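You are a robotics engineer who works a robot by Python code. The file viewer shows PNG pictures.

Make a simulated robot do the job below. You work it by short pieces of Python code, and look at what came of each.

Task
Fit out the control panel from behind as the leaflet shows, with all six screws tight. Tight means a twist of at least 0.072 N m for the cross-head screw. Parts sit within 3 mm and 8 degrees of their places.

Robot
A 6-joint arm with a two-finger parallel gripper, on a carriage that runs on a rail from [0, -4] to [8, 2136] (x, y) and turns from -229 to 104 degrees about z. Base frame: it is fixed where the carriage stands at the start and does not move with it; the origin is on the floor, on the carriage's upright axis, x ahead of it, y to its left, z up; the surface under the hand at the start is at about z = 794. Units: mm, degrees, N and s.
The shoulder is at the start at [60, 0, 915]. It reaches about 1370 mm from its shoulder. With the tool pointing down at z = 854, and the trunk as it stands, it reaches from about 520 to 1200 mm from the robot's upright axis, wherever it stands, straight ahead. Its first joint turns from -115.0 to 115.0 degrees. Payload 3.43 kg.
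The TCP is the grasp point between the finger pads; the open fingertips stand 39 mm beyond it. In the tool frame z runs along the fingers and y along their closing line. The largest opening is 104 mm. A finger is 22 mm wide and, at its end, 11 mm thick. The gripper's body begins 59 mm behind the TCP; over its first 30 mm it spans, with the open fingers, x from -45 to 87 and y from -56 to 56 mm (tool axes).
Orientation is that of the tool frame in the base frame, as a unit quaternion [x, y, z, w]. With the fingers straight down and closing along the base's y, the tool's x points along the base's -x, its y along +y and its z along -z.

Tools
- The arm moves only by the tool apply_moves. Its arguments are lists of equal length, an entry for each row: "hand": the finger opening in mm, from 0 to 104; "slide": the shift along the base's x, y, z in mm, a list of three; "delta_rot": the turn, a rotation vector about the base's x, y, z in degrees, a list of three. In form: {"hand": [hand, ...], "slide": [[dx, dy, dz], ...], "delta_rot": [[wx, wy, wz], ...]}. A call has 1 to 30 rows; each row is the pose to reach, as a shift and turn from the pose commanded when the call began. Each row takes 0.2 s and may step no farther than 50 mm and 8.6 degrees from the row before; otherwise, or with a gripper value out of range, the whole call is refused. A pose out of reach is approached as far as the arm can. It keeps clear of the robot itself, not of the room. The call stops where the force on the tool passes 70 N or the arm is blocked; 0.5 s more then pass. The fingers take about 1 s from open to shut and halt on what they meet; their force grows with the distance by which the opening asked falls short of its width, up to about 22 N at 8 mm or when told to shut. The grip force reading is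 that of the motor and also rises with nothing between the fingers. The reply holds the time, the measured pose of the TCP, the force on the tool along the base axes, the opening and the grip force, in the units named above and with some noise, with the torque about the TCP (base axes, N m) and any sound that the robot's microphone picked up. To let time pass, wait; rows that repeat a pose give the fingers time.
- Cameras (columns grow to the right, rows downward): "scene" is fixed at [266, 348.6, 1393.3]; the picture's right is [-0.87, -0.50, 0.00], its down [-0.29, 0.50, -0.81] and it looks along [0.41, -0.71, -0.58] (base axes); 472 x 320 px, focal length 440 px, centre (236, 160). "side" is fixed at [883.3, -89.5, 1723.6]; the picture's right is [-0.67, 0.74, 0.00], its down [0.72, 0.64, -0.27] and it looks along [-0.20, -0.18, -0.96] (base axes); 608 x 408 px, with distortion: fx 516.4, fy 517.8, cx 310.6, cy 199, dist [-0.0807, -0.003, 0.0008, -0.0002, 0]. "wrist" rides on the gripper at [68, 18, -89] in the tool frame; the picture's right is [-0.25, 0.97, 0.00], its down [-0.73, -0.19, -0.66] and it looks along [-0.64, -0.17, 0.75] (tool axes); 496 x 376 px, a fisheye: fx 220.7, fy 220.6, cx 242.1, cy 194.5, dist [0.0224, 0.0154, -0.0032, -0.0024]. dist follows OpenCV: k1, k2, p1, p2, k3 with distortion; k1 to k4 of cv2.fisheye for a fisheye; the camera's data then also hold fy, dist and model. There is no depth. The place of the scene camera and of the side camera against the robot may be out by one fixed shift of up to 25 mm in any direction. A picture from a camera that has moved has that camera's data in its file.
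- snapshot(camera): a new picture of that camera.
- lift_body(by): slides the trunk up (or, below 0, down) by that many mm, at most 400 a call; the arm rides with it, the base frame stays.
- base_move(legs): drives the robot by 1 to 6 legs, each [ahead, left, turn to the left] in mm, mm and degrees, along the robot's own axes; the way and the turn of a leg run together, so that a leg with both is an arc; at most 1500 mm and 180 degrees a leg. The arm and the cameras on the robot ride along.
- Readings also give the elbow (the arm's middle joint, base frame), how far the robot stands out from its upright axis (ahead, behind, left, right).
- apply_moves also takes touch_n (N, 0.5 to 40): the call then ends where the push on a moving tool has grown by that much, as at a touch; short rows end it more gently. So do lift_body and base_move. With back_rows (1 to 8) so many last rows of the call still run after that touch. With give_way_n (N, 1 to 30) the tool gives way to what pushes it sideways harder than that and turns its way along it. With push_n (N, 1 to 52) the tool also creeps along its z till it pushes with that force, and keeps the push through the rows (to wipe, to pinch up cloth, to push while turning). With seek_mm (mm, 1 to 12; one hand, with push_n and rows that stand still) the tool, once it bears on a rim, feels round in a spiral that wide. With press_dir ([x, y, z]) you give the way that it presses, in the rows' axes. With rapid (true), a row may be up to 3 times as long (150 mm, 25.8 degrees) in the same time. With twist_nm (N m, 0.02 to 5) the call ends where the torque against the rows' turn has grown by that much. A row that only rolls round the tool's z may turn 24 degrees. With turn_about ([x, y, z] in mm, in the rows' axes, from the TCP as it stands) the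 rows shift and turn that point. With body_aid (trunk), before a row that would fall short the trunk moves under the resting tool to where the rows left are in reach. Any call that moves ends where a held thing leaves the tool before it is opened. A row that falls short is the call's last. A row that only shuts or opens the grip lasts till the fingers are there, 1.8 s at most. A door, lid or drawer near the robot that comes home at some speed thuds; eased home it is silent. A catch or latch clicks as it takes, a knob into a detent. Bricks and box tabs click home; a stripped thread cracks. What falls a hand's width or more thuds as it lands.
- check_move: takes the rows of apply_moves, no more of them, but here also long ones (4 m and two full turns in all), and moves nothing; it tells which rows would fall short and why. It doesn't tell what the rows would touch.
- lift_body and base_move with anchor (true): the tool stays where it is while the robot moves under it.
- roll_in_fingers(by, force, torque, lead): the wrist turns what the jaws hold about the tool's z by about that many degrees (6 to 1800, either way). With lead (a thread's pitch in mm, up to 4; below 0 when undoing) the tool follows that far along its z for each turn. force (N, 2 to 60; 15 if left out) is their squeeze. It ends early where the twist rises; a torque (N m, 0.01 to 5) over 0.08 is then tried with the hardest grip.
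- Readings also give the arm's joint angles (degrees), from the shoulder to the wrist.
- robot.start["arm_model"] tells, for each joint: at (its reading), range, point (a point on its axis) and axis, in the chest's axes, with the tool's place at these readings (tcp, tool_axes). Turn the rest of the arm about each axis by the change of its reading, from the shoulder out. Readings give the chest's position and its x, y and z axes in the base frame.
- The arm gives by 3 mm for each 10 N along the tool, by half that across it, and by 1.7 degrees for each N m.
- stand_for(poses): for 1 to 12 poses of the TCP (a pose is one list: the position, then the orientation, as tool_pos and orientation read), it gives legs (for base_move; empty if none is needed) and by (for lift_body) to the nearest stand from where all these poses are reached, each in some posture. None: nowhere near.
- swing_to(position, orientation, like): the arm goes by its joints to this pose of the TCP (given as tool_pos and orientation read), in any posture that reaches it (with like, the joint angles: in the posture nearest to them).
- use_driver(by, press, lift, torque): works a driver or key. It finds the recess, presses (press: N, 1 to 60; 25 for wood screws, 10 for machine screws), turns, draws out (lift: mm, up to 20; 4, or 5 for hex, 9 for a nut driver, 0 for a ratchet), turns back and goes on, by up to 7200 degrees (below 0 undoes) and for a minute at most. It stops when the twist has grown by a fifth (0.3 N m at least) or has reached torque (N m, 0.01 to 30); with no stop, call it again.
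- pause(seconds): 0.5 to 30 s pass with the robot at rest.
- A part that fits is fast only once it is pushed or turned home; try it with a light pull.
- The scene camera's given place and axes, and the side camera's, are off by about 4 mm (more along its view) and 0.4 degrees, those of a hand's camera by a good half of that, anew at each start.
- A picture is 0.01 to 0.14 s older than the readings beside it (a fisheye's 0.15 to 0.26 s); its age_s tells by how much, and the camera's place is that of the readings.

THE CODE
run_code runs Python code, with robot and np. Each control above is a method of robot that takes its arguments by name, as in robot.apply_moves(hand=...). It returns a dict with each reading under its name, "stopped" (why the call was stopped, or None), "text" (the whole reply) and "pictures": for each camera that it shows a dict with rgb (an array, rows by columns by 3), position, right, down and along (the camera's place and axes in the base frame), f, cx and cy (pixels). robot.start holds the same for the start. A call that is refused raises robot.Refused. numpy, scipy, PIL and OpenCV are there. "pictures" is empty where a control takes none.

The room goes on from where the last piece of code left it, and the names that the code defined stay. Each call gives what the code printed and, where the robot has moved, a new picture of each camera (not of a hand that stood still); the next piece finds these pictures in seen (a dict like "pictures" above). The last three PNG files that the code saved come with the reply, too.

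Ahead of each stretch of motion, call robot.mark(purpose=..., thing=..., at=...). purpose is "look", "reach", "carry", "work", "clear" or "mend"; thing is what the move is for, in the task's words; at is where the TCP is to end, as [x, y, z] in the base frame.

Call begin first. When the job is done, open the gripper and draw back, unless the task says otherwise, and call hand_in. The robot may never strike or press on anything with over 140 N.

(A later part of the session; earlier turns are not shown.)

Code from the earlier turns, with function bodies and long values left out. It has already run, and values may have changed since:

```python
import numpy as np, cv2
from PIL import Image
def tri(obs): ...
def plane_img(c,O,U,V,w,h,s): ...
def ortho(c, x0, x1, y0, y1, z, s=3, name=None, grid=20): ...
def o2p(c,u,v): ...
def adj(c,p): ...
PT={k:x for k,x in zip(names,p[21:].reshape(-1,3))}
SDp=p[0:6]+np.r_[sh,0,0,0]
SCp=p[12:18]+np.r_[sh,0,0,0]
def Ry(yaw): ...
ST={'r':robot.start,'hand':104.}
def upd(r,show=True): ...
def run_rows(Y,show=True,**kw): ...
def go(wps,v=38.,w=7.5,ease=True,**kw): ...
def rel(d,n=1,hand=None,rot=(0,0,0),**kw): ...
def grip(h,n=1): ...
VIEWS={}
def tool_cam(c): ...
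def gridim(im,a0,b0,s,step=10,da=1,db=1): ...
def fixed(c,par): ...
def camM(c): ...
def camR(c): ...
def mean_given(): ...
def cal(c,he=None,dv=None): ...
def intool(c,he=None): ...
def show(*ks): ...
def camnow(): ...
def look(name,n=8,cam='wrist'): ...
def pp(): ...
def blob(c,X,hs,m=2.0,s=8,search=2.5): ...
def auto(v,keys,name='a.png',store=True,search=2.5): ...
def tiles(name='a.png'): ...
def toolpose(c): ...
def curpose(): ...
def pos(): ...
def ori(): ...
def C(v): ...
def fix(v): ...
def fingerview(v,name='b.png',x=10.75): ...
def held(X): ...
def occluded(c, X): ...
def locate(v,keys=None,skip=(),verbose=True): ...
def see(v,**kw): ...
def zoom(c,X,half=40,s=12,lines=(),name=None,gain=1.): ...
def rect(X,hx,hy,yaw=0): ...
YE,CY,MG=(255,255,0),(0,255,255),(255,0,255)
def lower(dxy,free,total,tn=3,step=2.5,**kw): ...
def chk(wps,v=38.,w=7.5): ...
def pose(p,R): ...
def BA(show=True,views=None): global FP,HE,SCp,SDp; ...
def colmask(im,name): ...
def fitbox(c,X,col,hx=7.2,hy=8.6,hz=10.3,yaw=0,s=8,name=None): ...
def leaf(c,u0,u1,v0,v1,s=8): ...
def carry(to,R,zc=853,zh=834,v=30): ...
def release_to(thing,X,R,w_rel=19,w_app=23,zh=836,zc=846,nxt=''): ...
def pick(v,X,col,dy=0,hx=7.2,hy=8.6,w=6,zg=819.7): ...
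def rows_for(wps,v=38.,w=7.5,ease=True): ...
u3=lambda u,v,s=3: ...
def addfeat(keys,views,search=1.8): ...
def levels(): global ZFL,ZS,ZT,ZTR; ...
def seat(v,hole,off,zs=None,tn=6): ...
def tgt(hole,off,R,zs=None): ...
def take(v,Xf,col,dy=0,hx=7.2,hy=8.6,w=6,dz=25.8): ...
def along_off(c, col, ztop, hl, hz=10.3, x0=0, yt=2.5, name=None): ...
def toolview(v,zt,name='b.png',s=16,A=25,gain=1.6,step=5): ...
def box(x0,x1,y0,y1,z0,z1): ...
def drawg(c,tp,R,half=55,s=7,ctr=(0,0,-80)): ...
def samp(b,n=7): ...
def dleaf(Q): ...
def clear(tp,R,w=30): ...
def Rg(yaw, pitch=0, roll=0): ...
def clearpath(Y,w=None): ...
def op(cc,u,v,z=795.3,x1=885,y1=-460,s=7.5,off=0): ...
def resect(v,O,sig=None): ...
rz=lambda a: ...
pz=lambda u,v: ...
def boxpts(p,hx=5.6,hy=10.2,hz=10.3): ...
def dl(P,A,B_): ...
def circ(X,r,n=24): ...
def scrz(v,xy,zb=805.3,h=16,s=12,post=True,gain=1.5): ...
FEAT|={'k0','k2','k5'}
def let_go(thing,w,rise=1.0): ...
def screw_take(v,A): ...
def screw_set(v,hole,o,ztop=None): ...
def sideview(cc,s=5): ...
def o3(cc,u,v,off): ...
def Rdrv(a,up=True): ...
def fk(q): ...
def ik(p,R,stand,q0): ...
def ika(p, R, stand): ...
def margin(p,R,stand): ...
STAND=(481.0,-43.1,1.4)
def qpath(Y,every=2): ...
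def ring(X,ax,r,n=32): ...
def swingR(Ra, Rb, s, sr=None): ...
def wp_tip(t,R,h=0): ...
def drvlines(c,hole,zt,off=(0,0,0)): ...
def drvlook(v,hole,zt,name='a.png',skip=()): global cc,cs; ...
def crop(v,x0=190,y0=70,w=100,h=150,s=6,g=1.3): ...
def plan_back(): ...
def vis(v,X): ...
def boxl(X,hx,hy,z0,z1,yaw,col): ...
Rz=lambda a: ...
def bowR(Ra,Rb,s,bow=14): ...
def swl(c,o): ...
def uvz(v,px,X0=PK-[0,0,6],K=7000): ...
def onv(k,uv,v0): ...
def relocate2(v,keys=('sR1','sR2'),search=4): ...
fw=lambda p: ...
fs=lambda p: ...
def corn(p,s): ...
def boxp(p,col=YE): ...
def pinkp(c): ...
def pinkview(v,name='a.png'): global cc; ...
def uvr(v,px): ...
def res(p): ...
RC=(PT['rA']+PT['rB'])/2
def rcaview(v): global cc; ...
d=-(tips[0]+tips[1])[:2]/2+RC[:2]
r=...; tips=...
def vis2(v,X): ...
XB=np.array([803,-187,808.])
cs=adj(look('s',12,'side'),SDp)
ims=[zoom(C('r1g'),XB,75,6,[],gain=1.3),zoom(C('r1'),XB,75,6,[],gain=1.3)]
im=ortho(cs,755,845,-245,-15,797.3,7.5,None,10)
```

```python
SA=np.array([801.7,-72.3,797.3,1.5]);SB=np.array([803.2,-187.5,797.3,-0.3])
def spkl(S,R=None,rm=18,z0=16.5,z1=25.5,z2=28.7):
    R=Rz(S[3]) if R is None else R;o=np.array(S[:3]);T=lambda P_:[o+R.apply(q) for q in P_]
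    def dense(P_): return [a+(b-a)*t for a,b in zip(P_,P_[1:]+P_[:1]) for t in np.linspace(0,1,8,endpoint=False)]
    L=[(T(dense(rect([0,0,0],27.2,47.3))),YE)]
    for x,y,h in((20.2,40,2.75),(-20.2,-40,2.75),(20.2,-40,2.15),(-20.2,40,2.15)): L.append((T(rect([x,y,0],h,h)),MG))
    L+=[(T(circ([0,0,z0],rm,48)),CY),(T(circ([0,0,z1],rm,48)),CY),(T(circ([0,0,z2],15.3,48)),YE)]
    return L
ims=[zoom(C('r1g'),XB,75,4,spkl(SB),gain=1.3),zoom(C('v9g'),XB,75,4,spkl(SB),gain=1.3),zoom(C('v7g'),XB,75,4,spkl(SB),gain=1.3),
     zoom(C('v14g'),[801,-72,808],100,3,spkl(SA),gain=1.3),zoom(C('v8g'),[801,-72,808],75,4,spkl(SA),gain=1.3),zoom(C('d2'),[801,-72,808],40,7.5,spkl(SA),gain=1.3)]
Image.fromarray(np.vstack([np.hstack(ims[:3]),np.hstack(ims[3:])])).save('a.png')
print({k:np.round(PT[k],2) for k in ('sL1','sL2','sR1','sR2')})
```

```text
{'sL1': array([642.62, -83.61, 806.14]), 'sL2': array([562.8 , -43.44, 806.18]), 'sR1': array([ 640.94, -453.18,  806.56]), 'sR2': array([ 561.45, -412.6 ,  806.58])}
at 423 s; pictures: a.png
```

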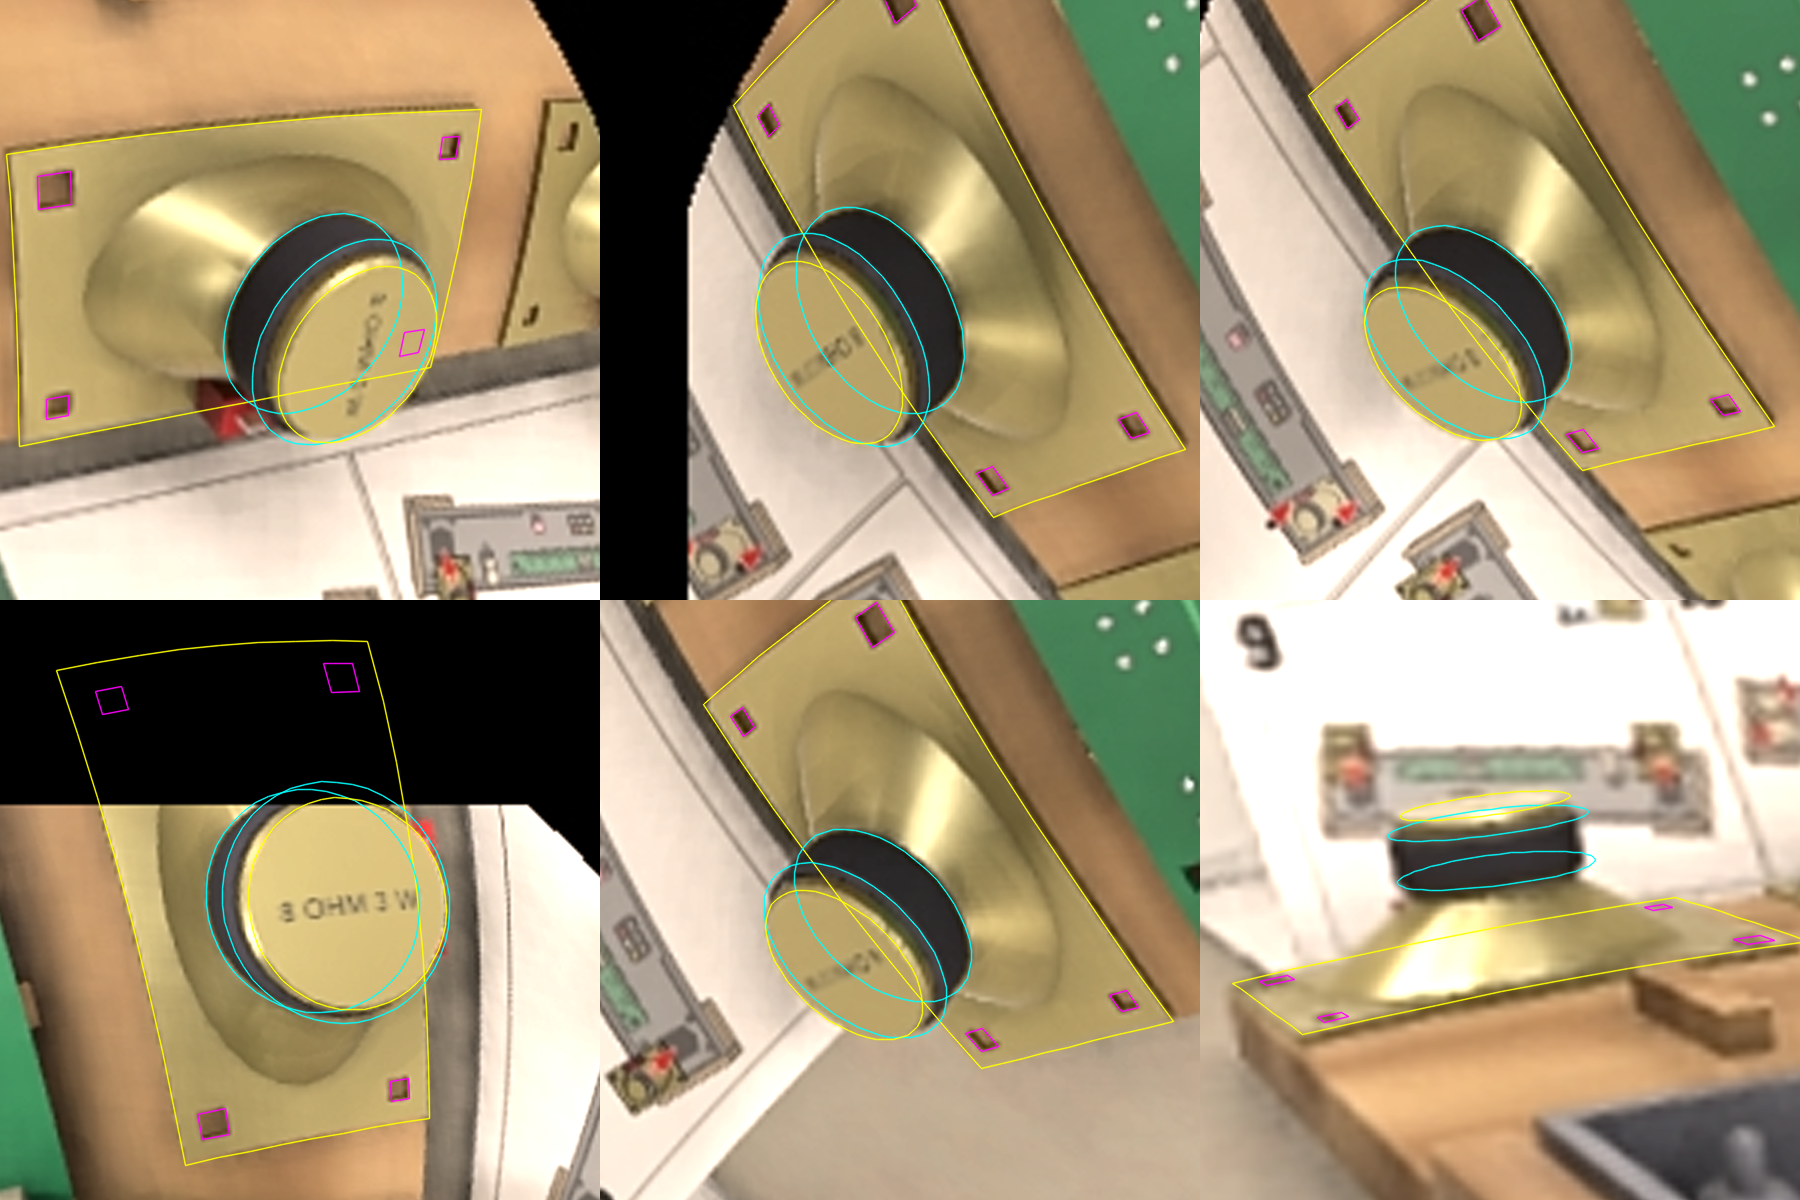

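```python
for yaw in (180,-170,-160): print(yaw,np.round(clear(np.array([803.2,-187.5,839.8]),Ry(yaw),46),1),np.round(margin(np.array([803.2,-187.5,839.8]),Ry(yaw),STAND)[1]),np.round(ika(np.array([803.2,-187.5,839.8]),Ry(yaw),STAND)[0]))
print(np.round(ika(np.array([801.7,-72.3,839.8]),Ry(1.5),STAND)[0]))
CL=(PT['sL1']+PT['sL2'])/2;CR=(PT['sR1']+PT['sR2'])/2
PINS={k:c_+Rz(-.25).apply([sx*40,sx*20.2,0]) for k,c_,sx in(('qL1',CL,1),('qL2',CL,-1),('qR1',CR,1),('qR2',CR,-1))}
ims=[]
for v,k in (('r4','qL2'),('r4','qL1'),('d0','qL2'),('p2','qR2'),('p1','qR2'),('c8b','qR1')):
    q=PINS[k];L=[(circ(q,4.9),YE),(circ(q,1.85),CY),(circ(q+[0,0,4],1.85),CY),([q+[0,0,8]],MG)]
    hf=2400/np.linalg.norm(C(v)['position']-q);ims.append(zoom(C(v),q+[0,0,3],hf,300/hf,L,gain=1.8)[:598,:598])
Image.fromarray(np.vstack([np.hstack(ims[:3]),np.hstack(ims[3:])])).save('a.png')
```

```text
180 [280.5  30.1 898.8] [ -4.  54.  72.   0.  54. 140.] [ -4.  54.  72.   0.  54. 140.]
-170 [280.5  25.9 898.8] [ -4.  54.  72.   0.  54. 130.] [ -4.  54.  72.   0.  54. 130.]
-160 [280.5  24.2 898.8] [ -4.  54.  72.   0.  54. 120.] [ -4.  54.  72.   0.  54. 120.]
[ -9.  49.  85.   0.  47. -36.]
at 423 s; pictures: a.png
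```

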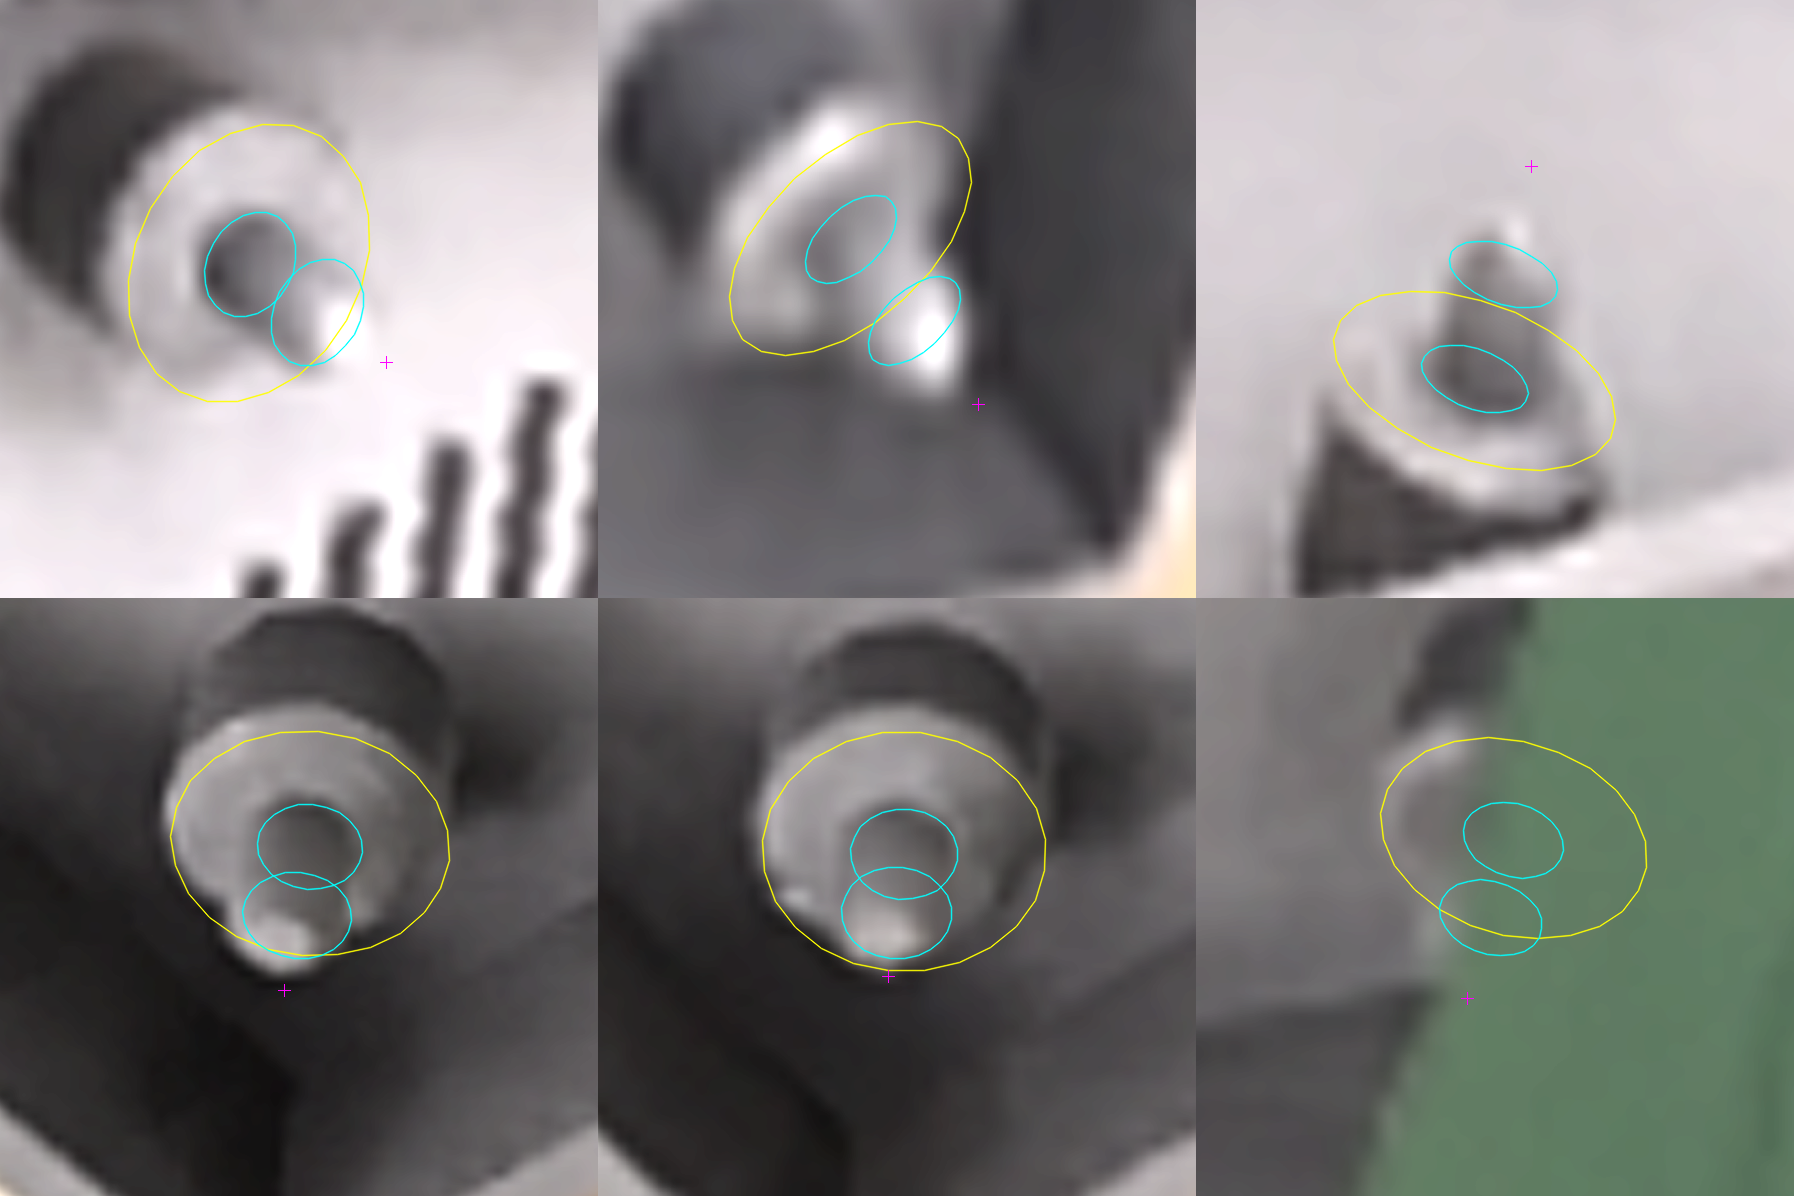

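```python
let_go('RCA block',54,rise=0.5)
pA=pos();RE=Ry(1.5);TS=np.array([SA[0],SA[1]+0.35,839.8]);E=TS+[0,0,21];u=(E-pA)*[1,1,0];u/=np.linalg.norm(u)
robot.mark(purpose='reach',thing='left speaker',at=[float(x) for x in TS])
W_=[(pA+[0,0,16],None,54),(pA+u*18+[0,0,36],None,53),(E-u*24+[0,0,15],RE,47),(E+[0,0,5],RE,47),(E,RE,47)]
Y=rows_for(W_,v=34,w=7.5);qpath(Y);clearpath(Y)
r=run_rows(Y);c=see('k1')
L=spkl(SA)+[([c['TP']+c['TR'].apply([0,0,c['TP'][2]-826])],MG)]
zoom(c,[SA[0],SA[1],806],100,5,L,gain=1.3,name='a.png');
```

```text
t 423.6 pos [566.9, -192.2, 843.7] ypr [-0.11  0.34  0.  ] F [-0.5, 0.0, -0.2] M [0.03, 0.01, -0.02] w 54.0 gf 0.0 stop: None
    {"joints allow a turn about the tool's z of": [220.0, -120.0]}
min margin [ 17.2  58.8  48.1 163.5  66.2 122.2] max step [2.1 1.1 2.3 0.1 2.2 1.7] end [ -9.  48.  84.   0.  48. -36.]
min wall 275.6 leaf 53.7 bodyz 919
t 426.5 pos [800.9, -71.9, 861.2] ypr [ 1.38  0.11 -0.35] F [-1.1, -0.6, -0.4] M [-0.03, 0.04, 0.04] w 47.7 gf 0.0 stop: None
    {"joints allow a turn about the tool's z of": [200.0, -130.0]}
k1 n 6 rms 0.06 dv [ 0.09 -0.48 -0.23  0.09  0.02  0.04] k3 k4 k5 t1 t2 t3
pose [801.03 -72.67 860.64] [ 1.42  0.13 -0.25]
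at 427 s; pictures: scene, wrist, side, a.png
```

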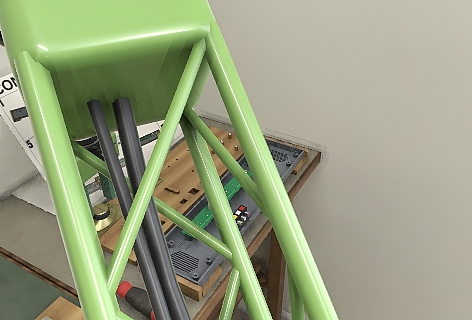

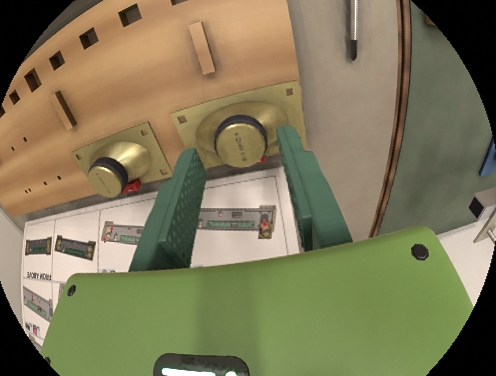

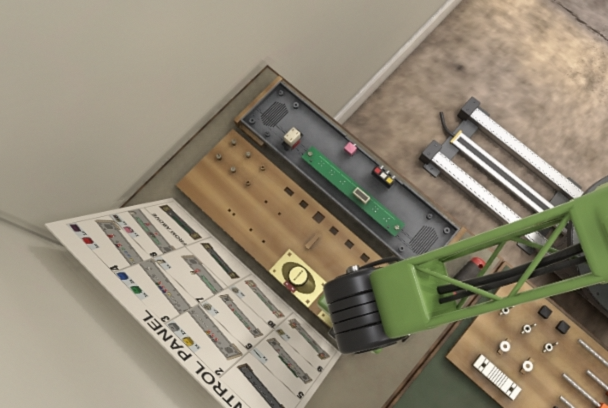

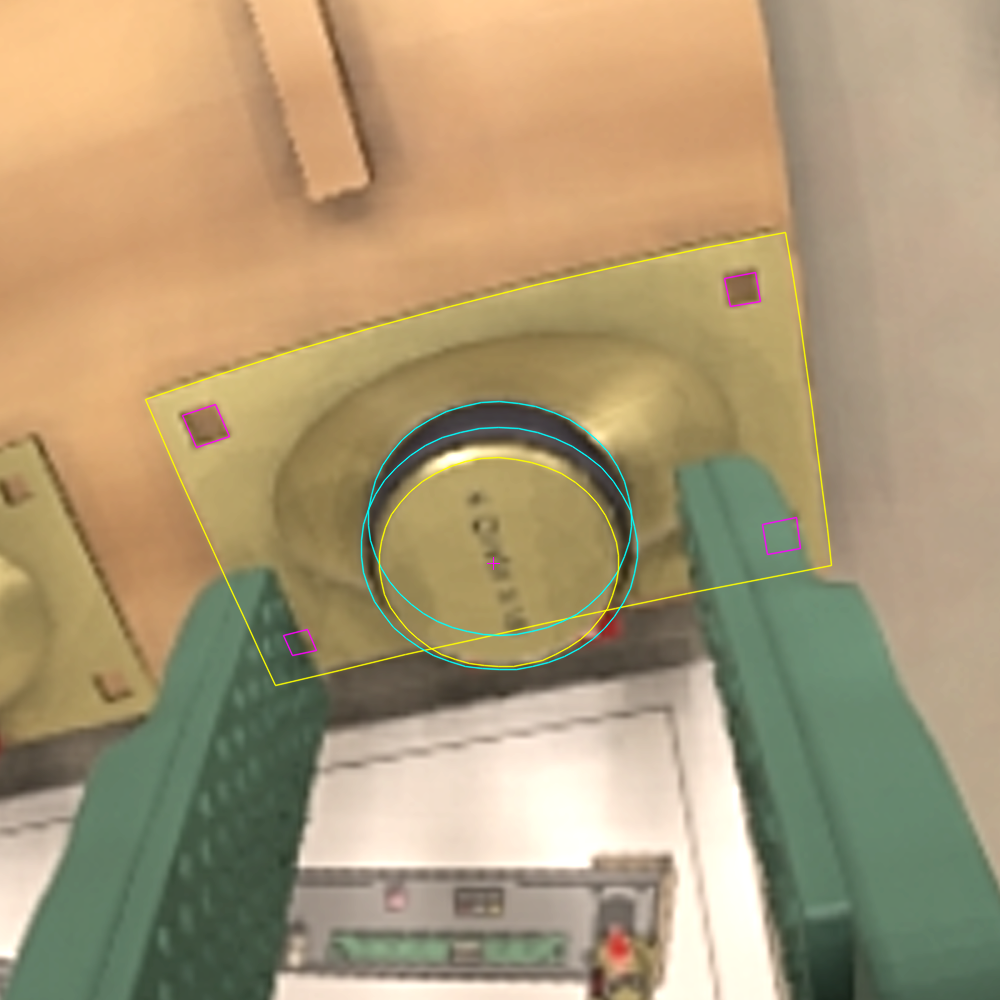

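```python
go([(TS+[0,0,10],None,None),(TS,None,None)],v=7,touch_n=4,ease=False);grip(24)
c=see('k1g')
def fit_holes(c,S,R=None,which=((-20.2,-40,2.75),(-20.2,40,2.15)),s=20,name=None):
    R=Rz(S[3]) if R is None else R;ims=[]
    for x,y,h in which:
        X=np.array(S[:3])+R.apply([x,y,0]);im=plane_img(c,X+R.apply([7,7,0]),R.apply([0,-1,0]),R.apply([-1,0,0]),14,14,40)
        im=np.clip(im*1.5,0,255).astype(np.uint8).copy();cv2.rectangle(im,(int((7-h)*40),int((7-h)*40)),(int((7+h)*40),int((7+h)*40)),(255,0,255),1);ims.append(im)
    im=np.hstack(ims)
    if name: Image.fromarray(im).save(name)
    return im
zoom(c,[SA[0],SA[1],806],100,5,spkl(SA),gain=1.3,name='a.png');fit_holes(c,SA,name='b.png');
```

```text
t 427.9 pos [803.0, -71.8, 839.4] ypr [ 1.38  0.11 -0.35] F [0.1, -0.2, 0.1] M [-0.01, 0.02, 0.0] w 47.7 gf 0.0 stop: None
    {"joints allow a turn about the tool's z of": [200.0, -130.0]}
t 428.6 pos [803.0, -71.9, 838.9] ypr [ 1.38  0.11 -0.35] F [-1.3, 0.4, 0.4] M [0.01, 0.03, 0.0] w 34.7 gf 22.3 stop: None
    {'mean force': [0.0, -0.06, 0.12], "joints allow a turn about the tool's z of": [200.0, -130.0]}
k1g n 3 rms 0.06 dv [ 0.2  -0.27 -0.13  0.04 -0.    0.05] k3 k4 t1
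pose [802.26 -72.32 839.04] [ 1.41  0.14 -0.29]
at 429 s; pictures: scene, wrist, side, a.png, b.png
```

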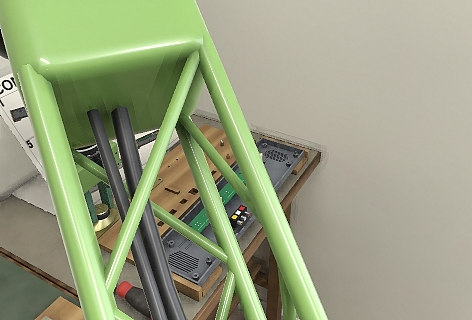

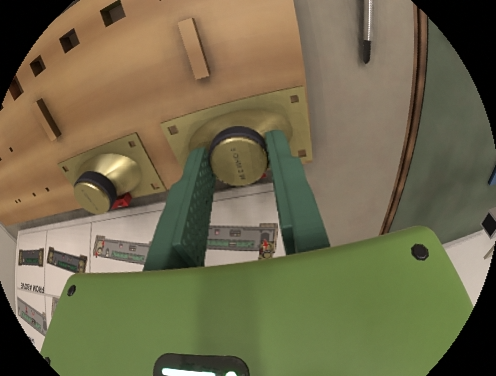

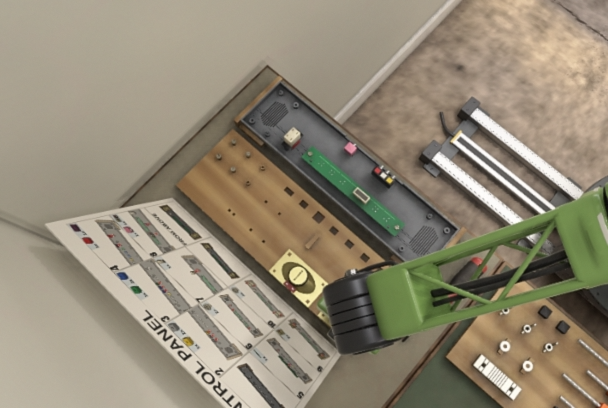

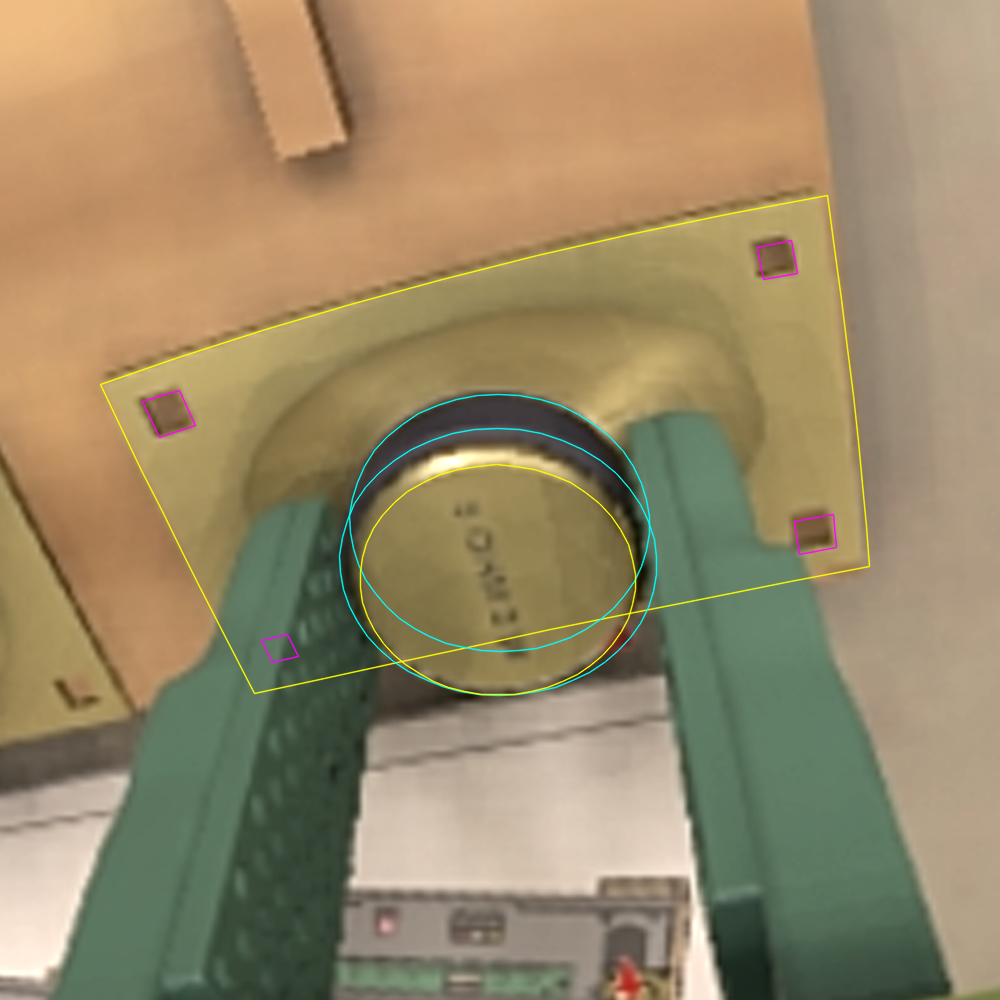

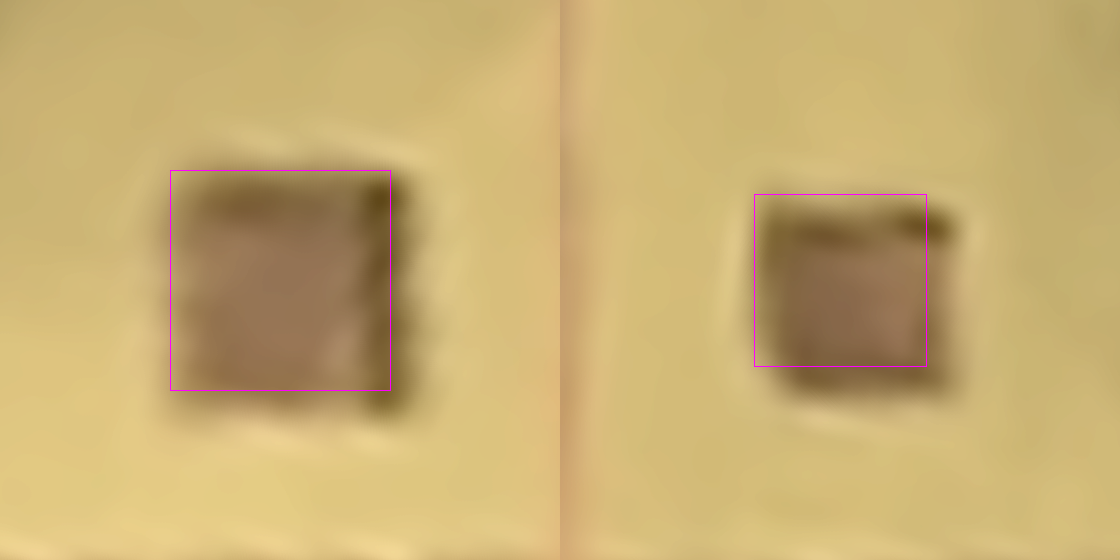

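```python
Sn=SA+[-0.55,-0.3,0,0.15];oS=c['TR'].inv().apply(Sn[:3]-c['TP']);RS=c['TR'].inv()*Rz(Sn[3]);print(oS)
RE=Rz(-90.25)*RS.inv();E=np.r_[CL[:2],818]-RE.apply(oS);pA=pos();RA=ori();u=(E-pA)*[1,1,0];u/=np.linalg.norm(u)
robot.mark(purpose='carry',thing='left speaker',at=[float(E[0]),float(E[1]),850.])
W_=[(pA+[0,0,13],RA,None),(pA+u*16+[0,0,32],Rz(-5)*RA,None),(E-u*18+[0,0,12],Rz(3)*RE,None),(E+[0,0,5],RE,None),(E,RE,None)]
Y=rows_for(W_,v=30,w=7.5);qpath(Y);clearpath(Y)
r=run_rows(Y)
def spkview(v,Cc,yaw,skip):
    c=see(v,skip=skip);o=c['TP']+c['TR'].apply(oS);R=c['TR']*RS
    print('centre-target',np.round(o-Cc-[0,0,2],2),'rpy',np.round(R.as_euler('xyz',degrees=True),2))
    L=spkl(np.r_[o,0],R)
    for sx in(1,-1):
        q=Cc+Rz(-.25).apply([sx*40,sx*20,0]);L+=[(circ(q,1.9),(0,255,0)),([q+[0,0,6]],(0,255,0))]
        q=Cc+Rz(-.25).apply([sx*40,-sx*20,0]);L+=[(circ(q,2.2),(0,255,0))]
    zoom(c,o+[0,0,6],100,5,L,gain=1.4,name='a.png')
    sg=-1 if (c['position']-o)@R.apply([1,0,0])<0 else 1
    fit_holes(c,np.r_[o,0],R,which=((sg*20,sg*40,2.95),(sg*20,-sg*40,2.4)),name='b.png');return c,o,R
c,o,R=spkview('k2',CL,-90.25,['sL1','sL2'])
```

```text
[ 1.00952505 -0.0437714  41.74247993]
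min margin [ 17.1  55.5  38.7 163.6  67.2 123.4] max step [0.9 2.  2.3 0.  1.7 7.7] end [ -1.  38. 108.  -0.  34.  49.]
min wall 396.8 leaf 53.1 bodyz 912
t 432.3 pos [603.1, -64.3, 859.2] ypr [-90.16   0.    -0.  ] F [0.8, 0.2, -0.6] M [-0.02, 0.02, 0.02] w 34.7 gf 22.1 stop: None
    {"joints allow a turn about the tool's z of": [120.0, -220.0]}
k2 n 4 rms 0.14 dv [-0.05  0.29 -0.   -0.02  0.    0.05] k0 k1 k2 k3
pose [602.81 -64.26 859.35] [-90.18  -0.02  -0.04]
centre-target [0.07 0.25 9.44] rpy [  0.3   -0.19 -89.94]
at 432 s; pictures: scene, wrist, side, a.png, b.png
```

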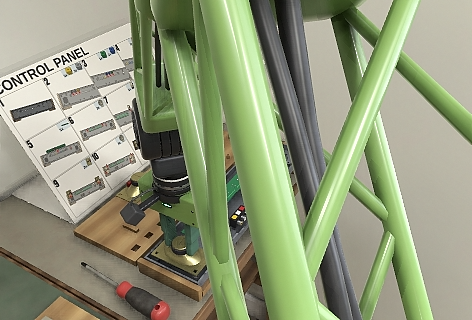

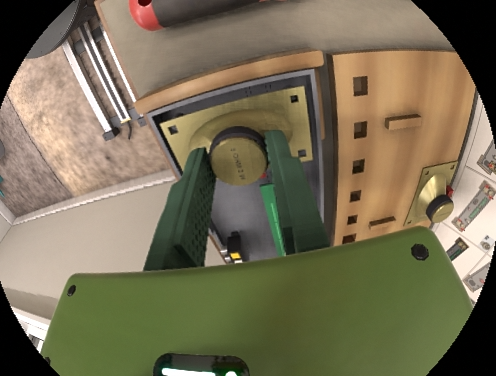

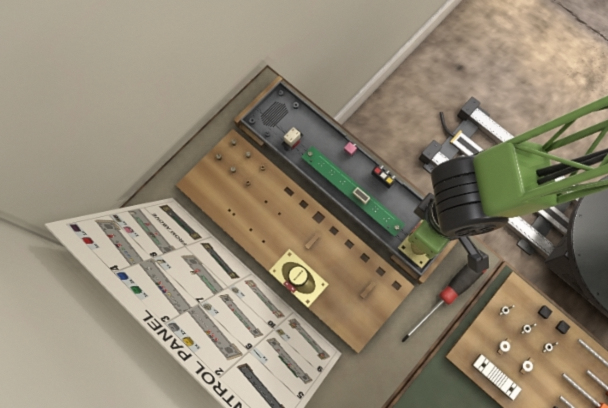

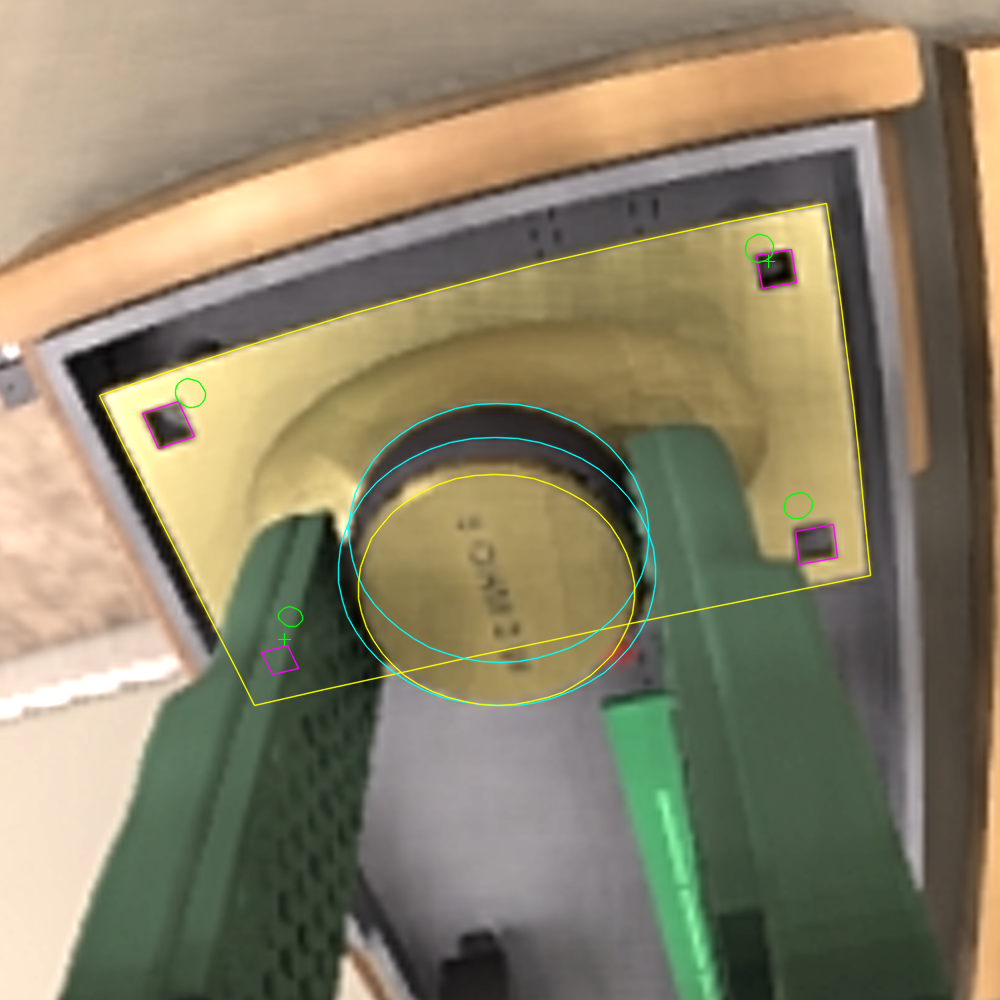

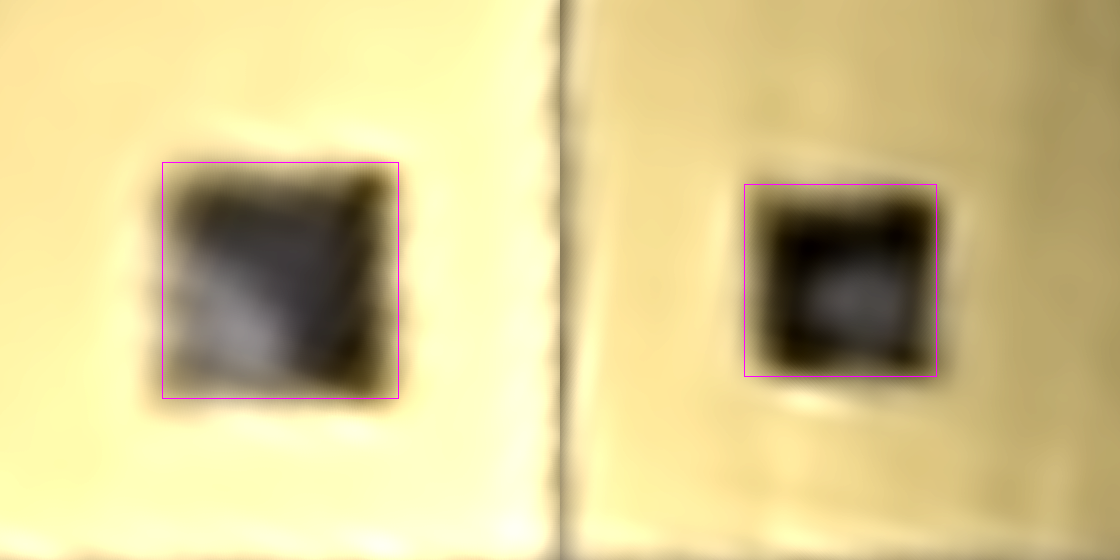

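```python
r=lower([-0.07,-0.35],2,11.5,tn=3.5,step=1.3)
c,o,R=spkview('k3',CL,-90.25,['sL1','sL2'])
```

```text
t 434.8 pos [602.5, -63.6, 850.2] ypr [-90.16   0.08  -0.08] F [0.1, 0.0, 0.2] M [0.02, 0.05, -0.03] w 34.7 gf 22.2 stop: stopped in row 9: the force on the tool changed by as much as was asked; the commanded pose now lies on the row's line, as far along as the tool got
    {"joints allow a turn about the tool's z of": [120.0, -220.0], 'stopped in row 9': "the force on the tool changed by as much as was asked; the commanded pose now lies on the row's line, as far along as the tool got"}
k3 n 3 rms 0.13 dv [ 0.52 -0.42  0.05 -0.   -0.02  0.01] k0 k1 k2
pose [602.98 -64.5  850.45] [-90.22   0.06  -0.05]
centre-target [ 0.19 -0.    0.54] rpy [  0.22  -0.2  -89.97]
at 435 s; pictures: scene, wrist, side, a.png, b.png
```

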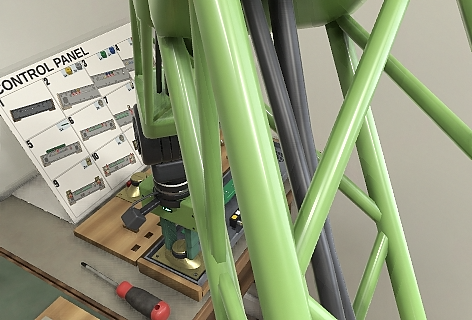

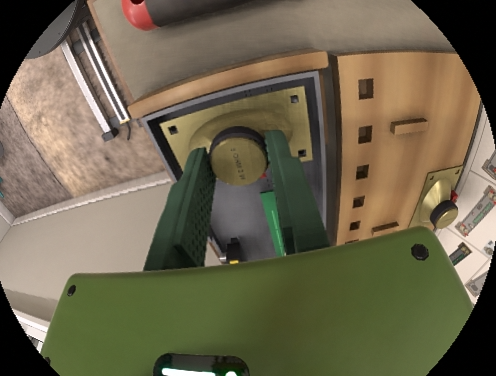

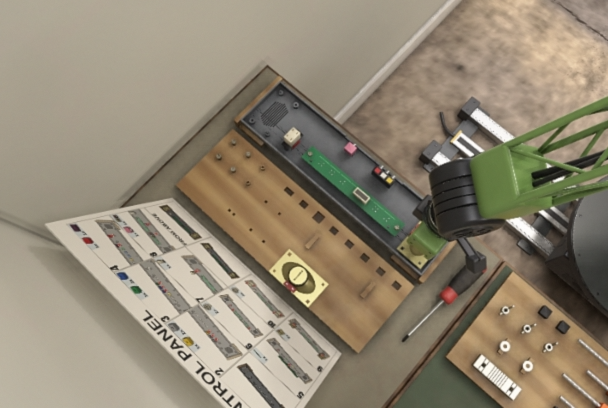

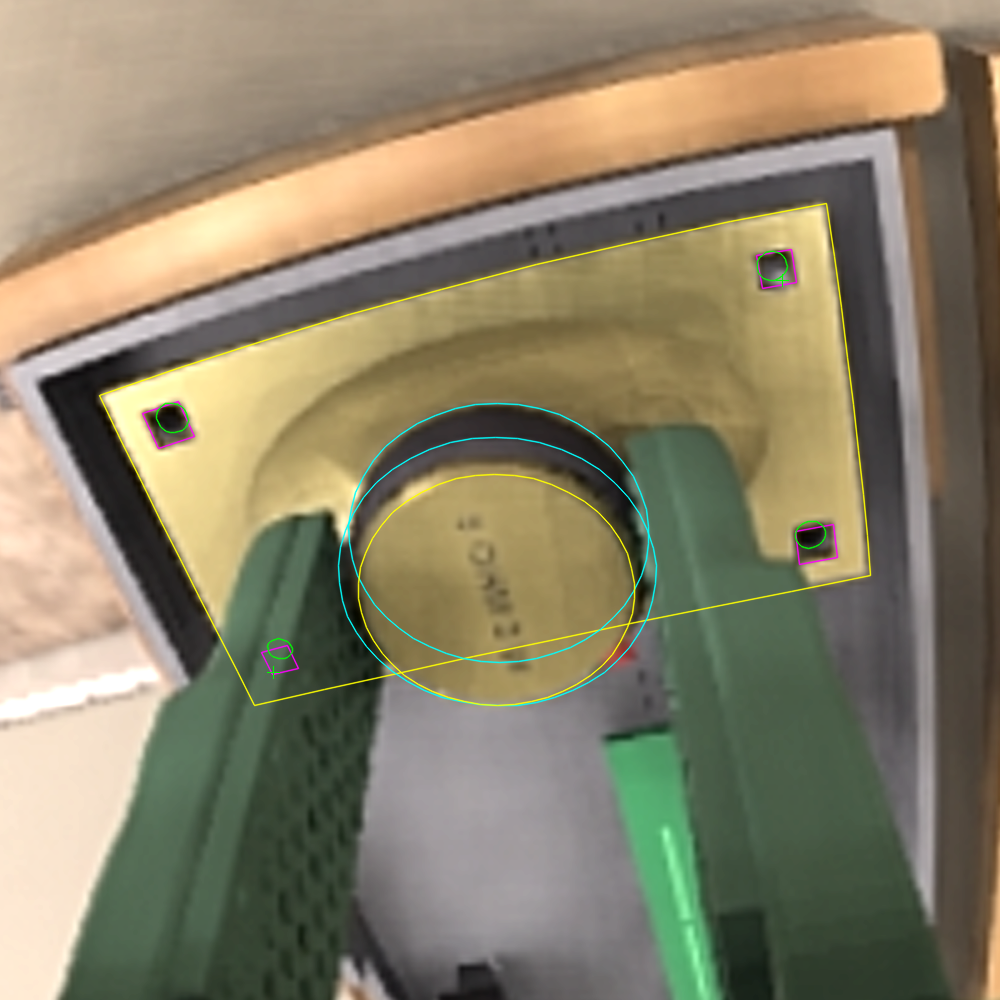

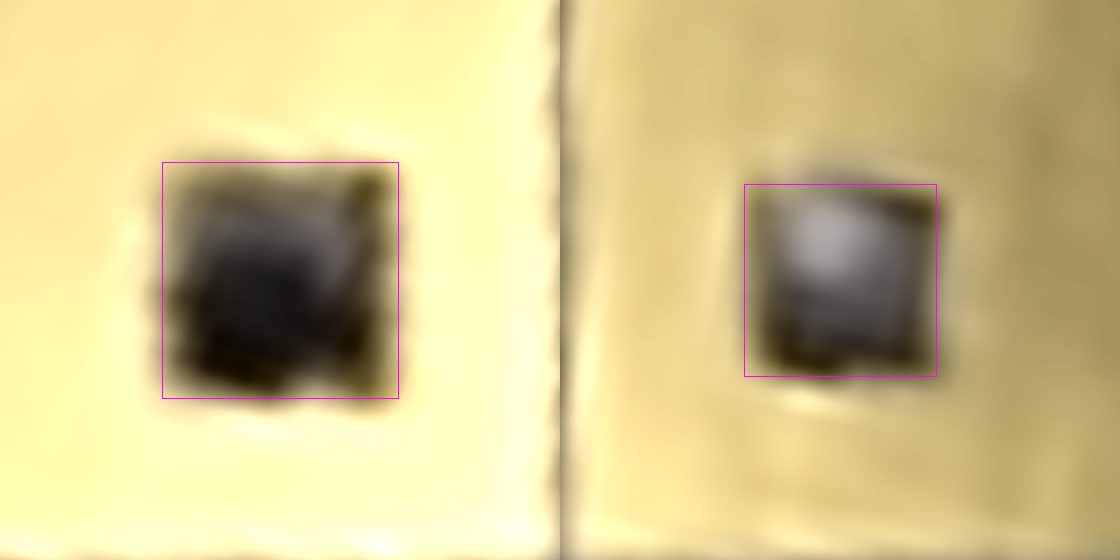

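```python
let_go('left speaker',46,rise=1.0)
pA=pos();RE=Ry(-180.3);TS=np.array([SB[0]-0.3,SB[1]-0.35,839.5]);E=TS+[0,0,21];u=(E-pA)*[1,1,0];u/=np.linalg.norm(u)
robot.mark(purpose='reach',thing='right speaker',at=[float(x) for x in TS])
W_=[(pA+[0,0,15],None,46),(pA+u*16+[0,0,28],Ry(-95),47),(E-u*22+[0,0,13],Ry(-176),47),(E+[0,0,5],RE,47),(E,RE,47)]
Y=rows_for(W_,v=34,w=7.8);qpath(Y);clearpath(Y)
r=run_rows(Y);c=see('k4')
L=spkl(SB)+[([c['TP']+c['TR'].apply([0,0,c['TP'][2]-826])],MG)]
zoom(c,[SB[0],SB[1],806],100,5,L,gain=1.3,name='a.png');fit_holes(c,SB,which=((20,40,2.95),(20,-40,2.4)),name='b.png');
```

```text
t 435.8 pos [603.3, -64.5, 851.3] ypr [-90.49   0.16   0.16] F [-0.4, 1.4, 0.6] M [-0.02, 0.0, 0.02] w 45.8 gf 0.1 stop: None
    {"joints allow a turn about the tool's z of": [120.0, -220.0]}
min margin [ 22.8  55.3  38.9 164.   58.6  31.3] max step [0.3 2.  4.3 0.  3.  8.3] end [ -4.  53.  71.   0.  56. 141.]
min wall 280.1 leaf 40.9 bodyz 920
t 439.3 pos [802.6, -187.5, 860.4] ypr [179.66  -0.11  -0.23] F [-0.5, 0.0, -0.4] M [0.01, 0.01, -0.03] w 46.9 gf 0.1 stop: None
    {"joints allow a turn about the tool's z of": [30.0, -310.0]}
k4 n 4 rms 0.11 dv [-0.48  0.03 -0.23  0.06  0.06  0.  ] t1 t2 t3 t4
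pose [ 801.79 -188.03  859.73] [179.72   0.    -0.14]
at 439 s; pictures: scene, wrist, side, a.png, b.png
```

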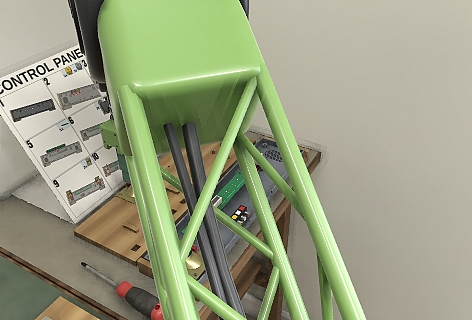

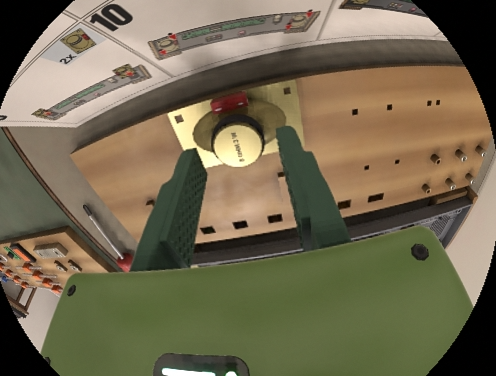

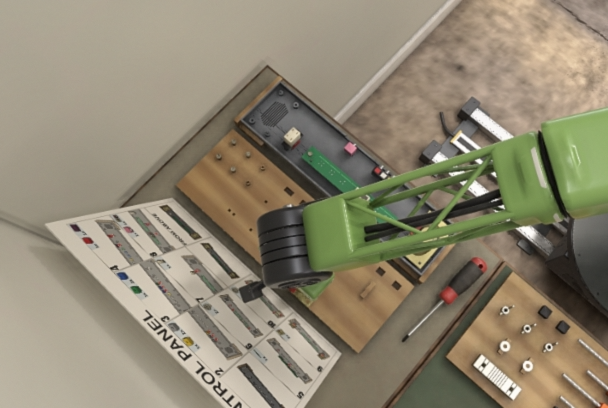

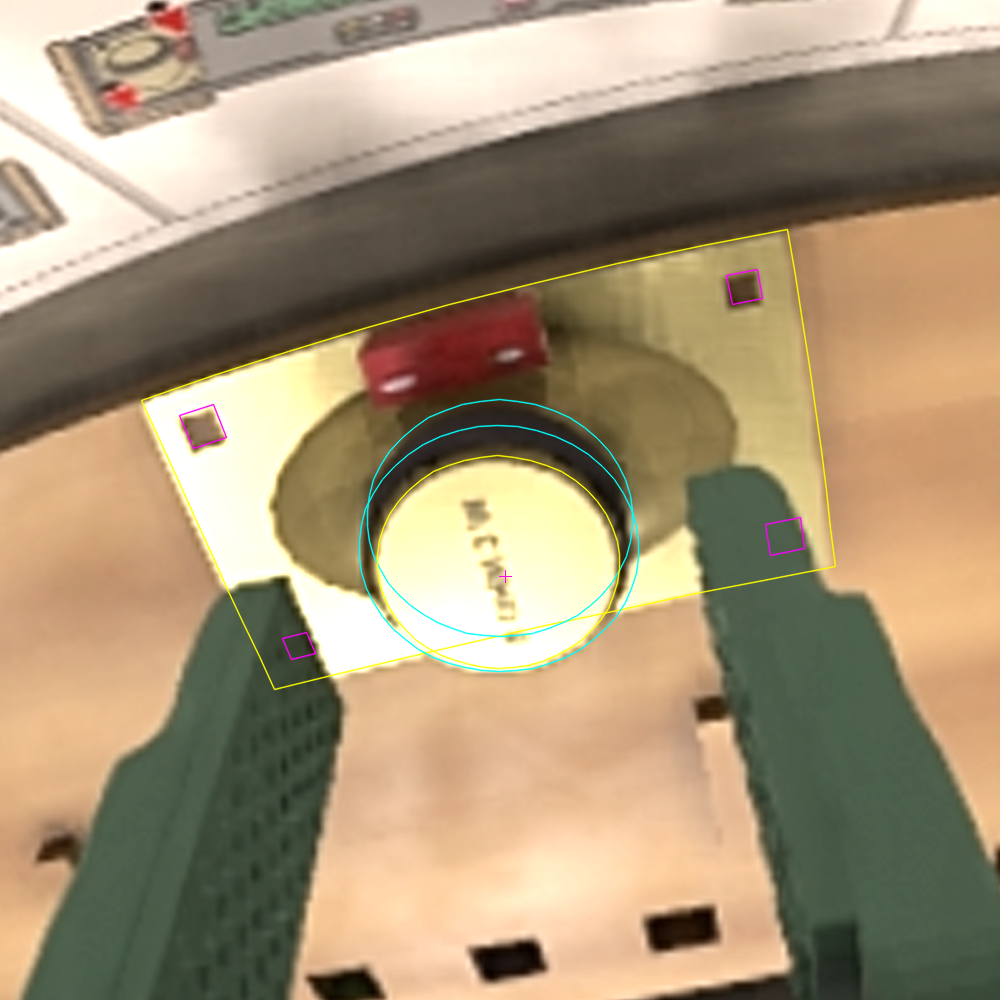

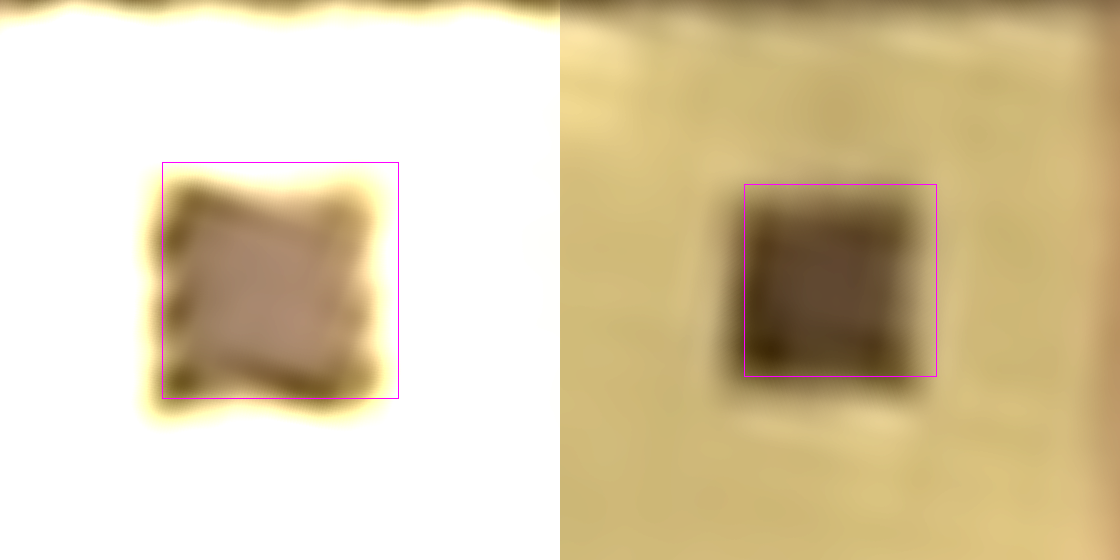

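```python
SB=SB+[-0.35,0.45,0,0];TS=np.array([SB[0],SB[1]-0.35,839.3])
go([(TS+[0,0,10],None,None),(TS,None,None)],v=7,touch_n=4,ease=False);grip(24)
c=see('k4g')
zoom(c,[SB[0],SB[1],806],100,5,spkl(SB),gain=1.1,name='a.png');fit_holes(c,SB,which=((20,40,2.95),(20,-40,2.4)),name='b.png');
```

```text
t 440.6 pos [802.2, -187.7, 839.2] ypr [179.77   0.    -0.23] F [0.1, -0.1, -0.2] M [0.01, -0.01, -0.01] w 46.9 gf 0.2 stop: None
    {"joints allow a turn about the tool's z of": [30.0, -310.0]}
t 441.4 pos [802.3, -187.7, 838.9] ypr [179.77   0.    -0.23] F [0.3, 0.1, -0.6] M [-0.05, -0.03, 0.01] w 35.1 gf 21.6 stop: None
    {'mean force': [-0.18, 0.21, -0.11], "joints allow a turn about the tool's z of": [30.0, -310.0]}
k4g n 4 rms 0.08 dv [ 0.15 -0.23  0.25 -0.    0.04  0.06] t1 t2 t3 t4
pose [ 802.27 -187.7   839.36] [179.82   0.01  -0.26]
at 441 s; pictures: scene, wrist, side, a.png, b.png
```

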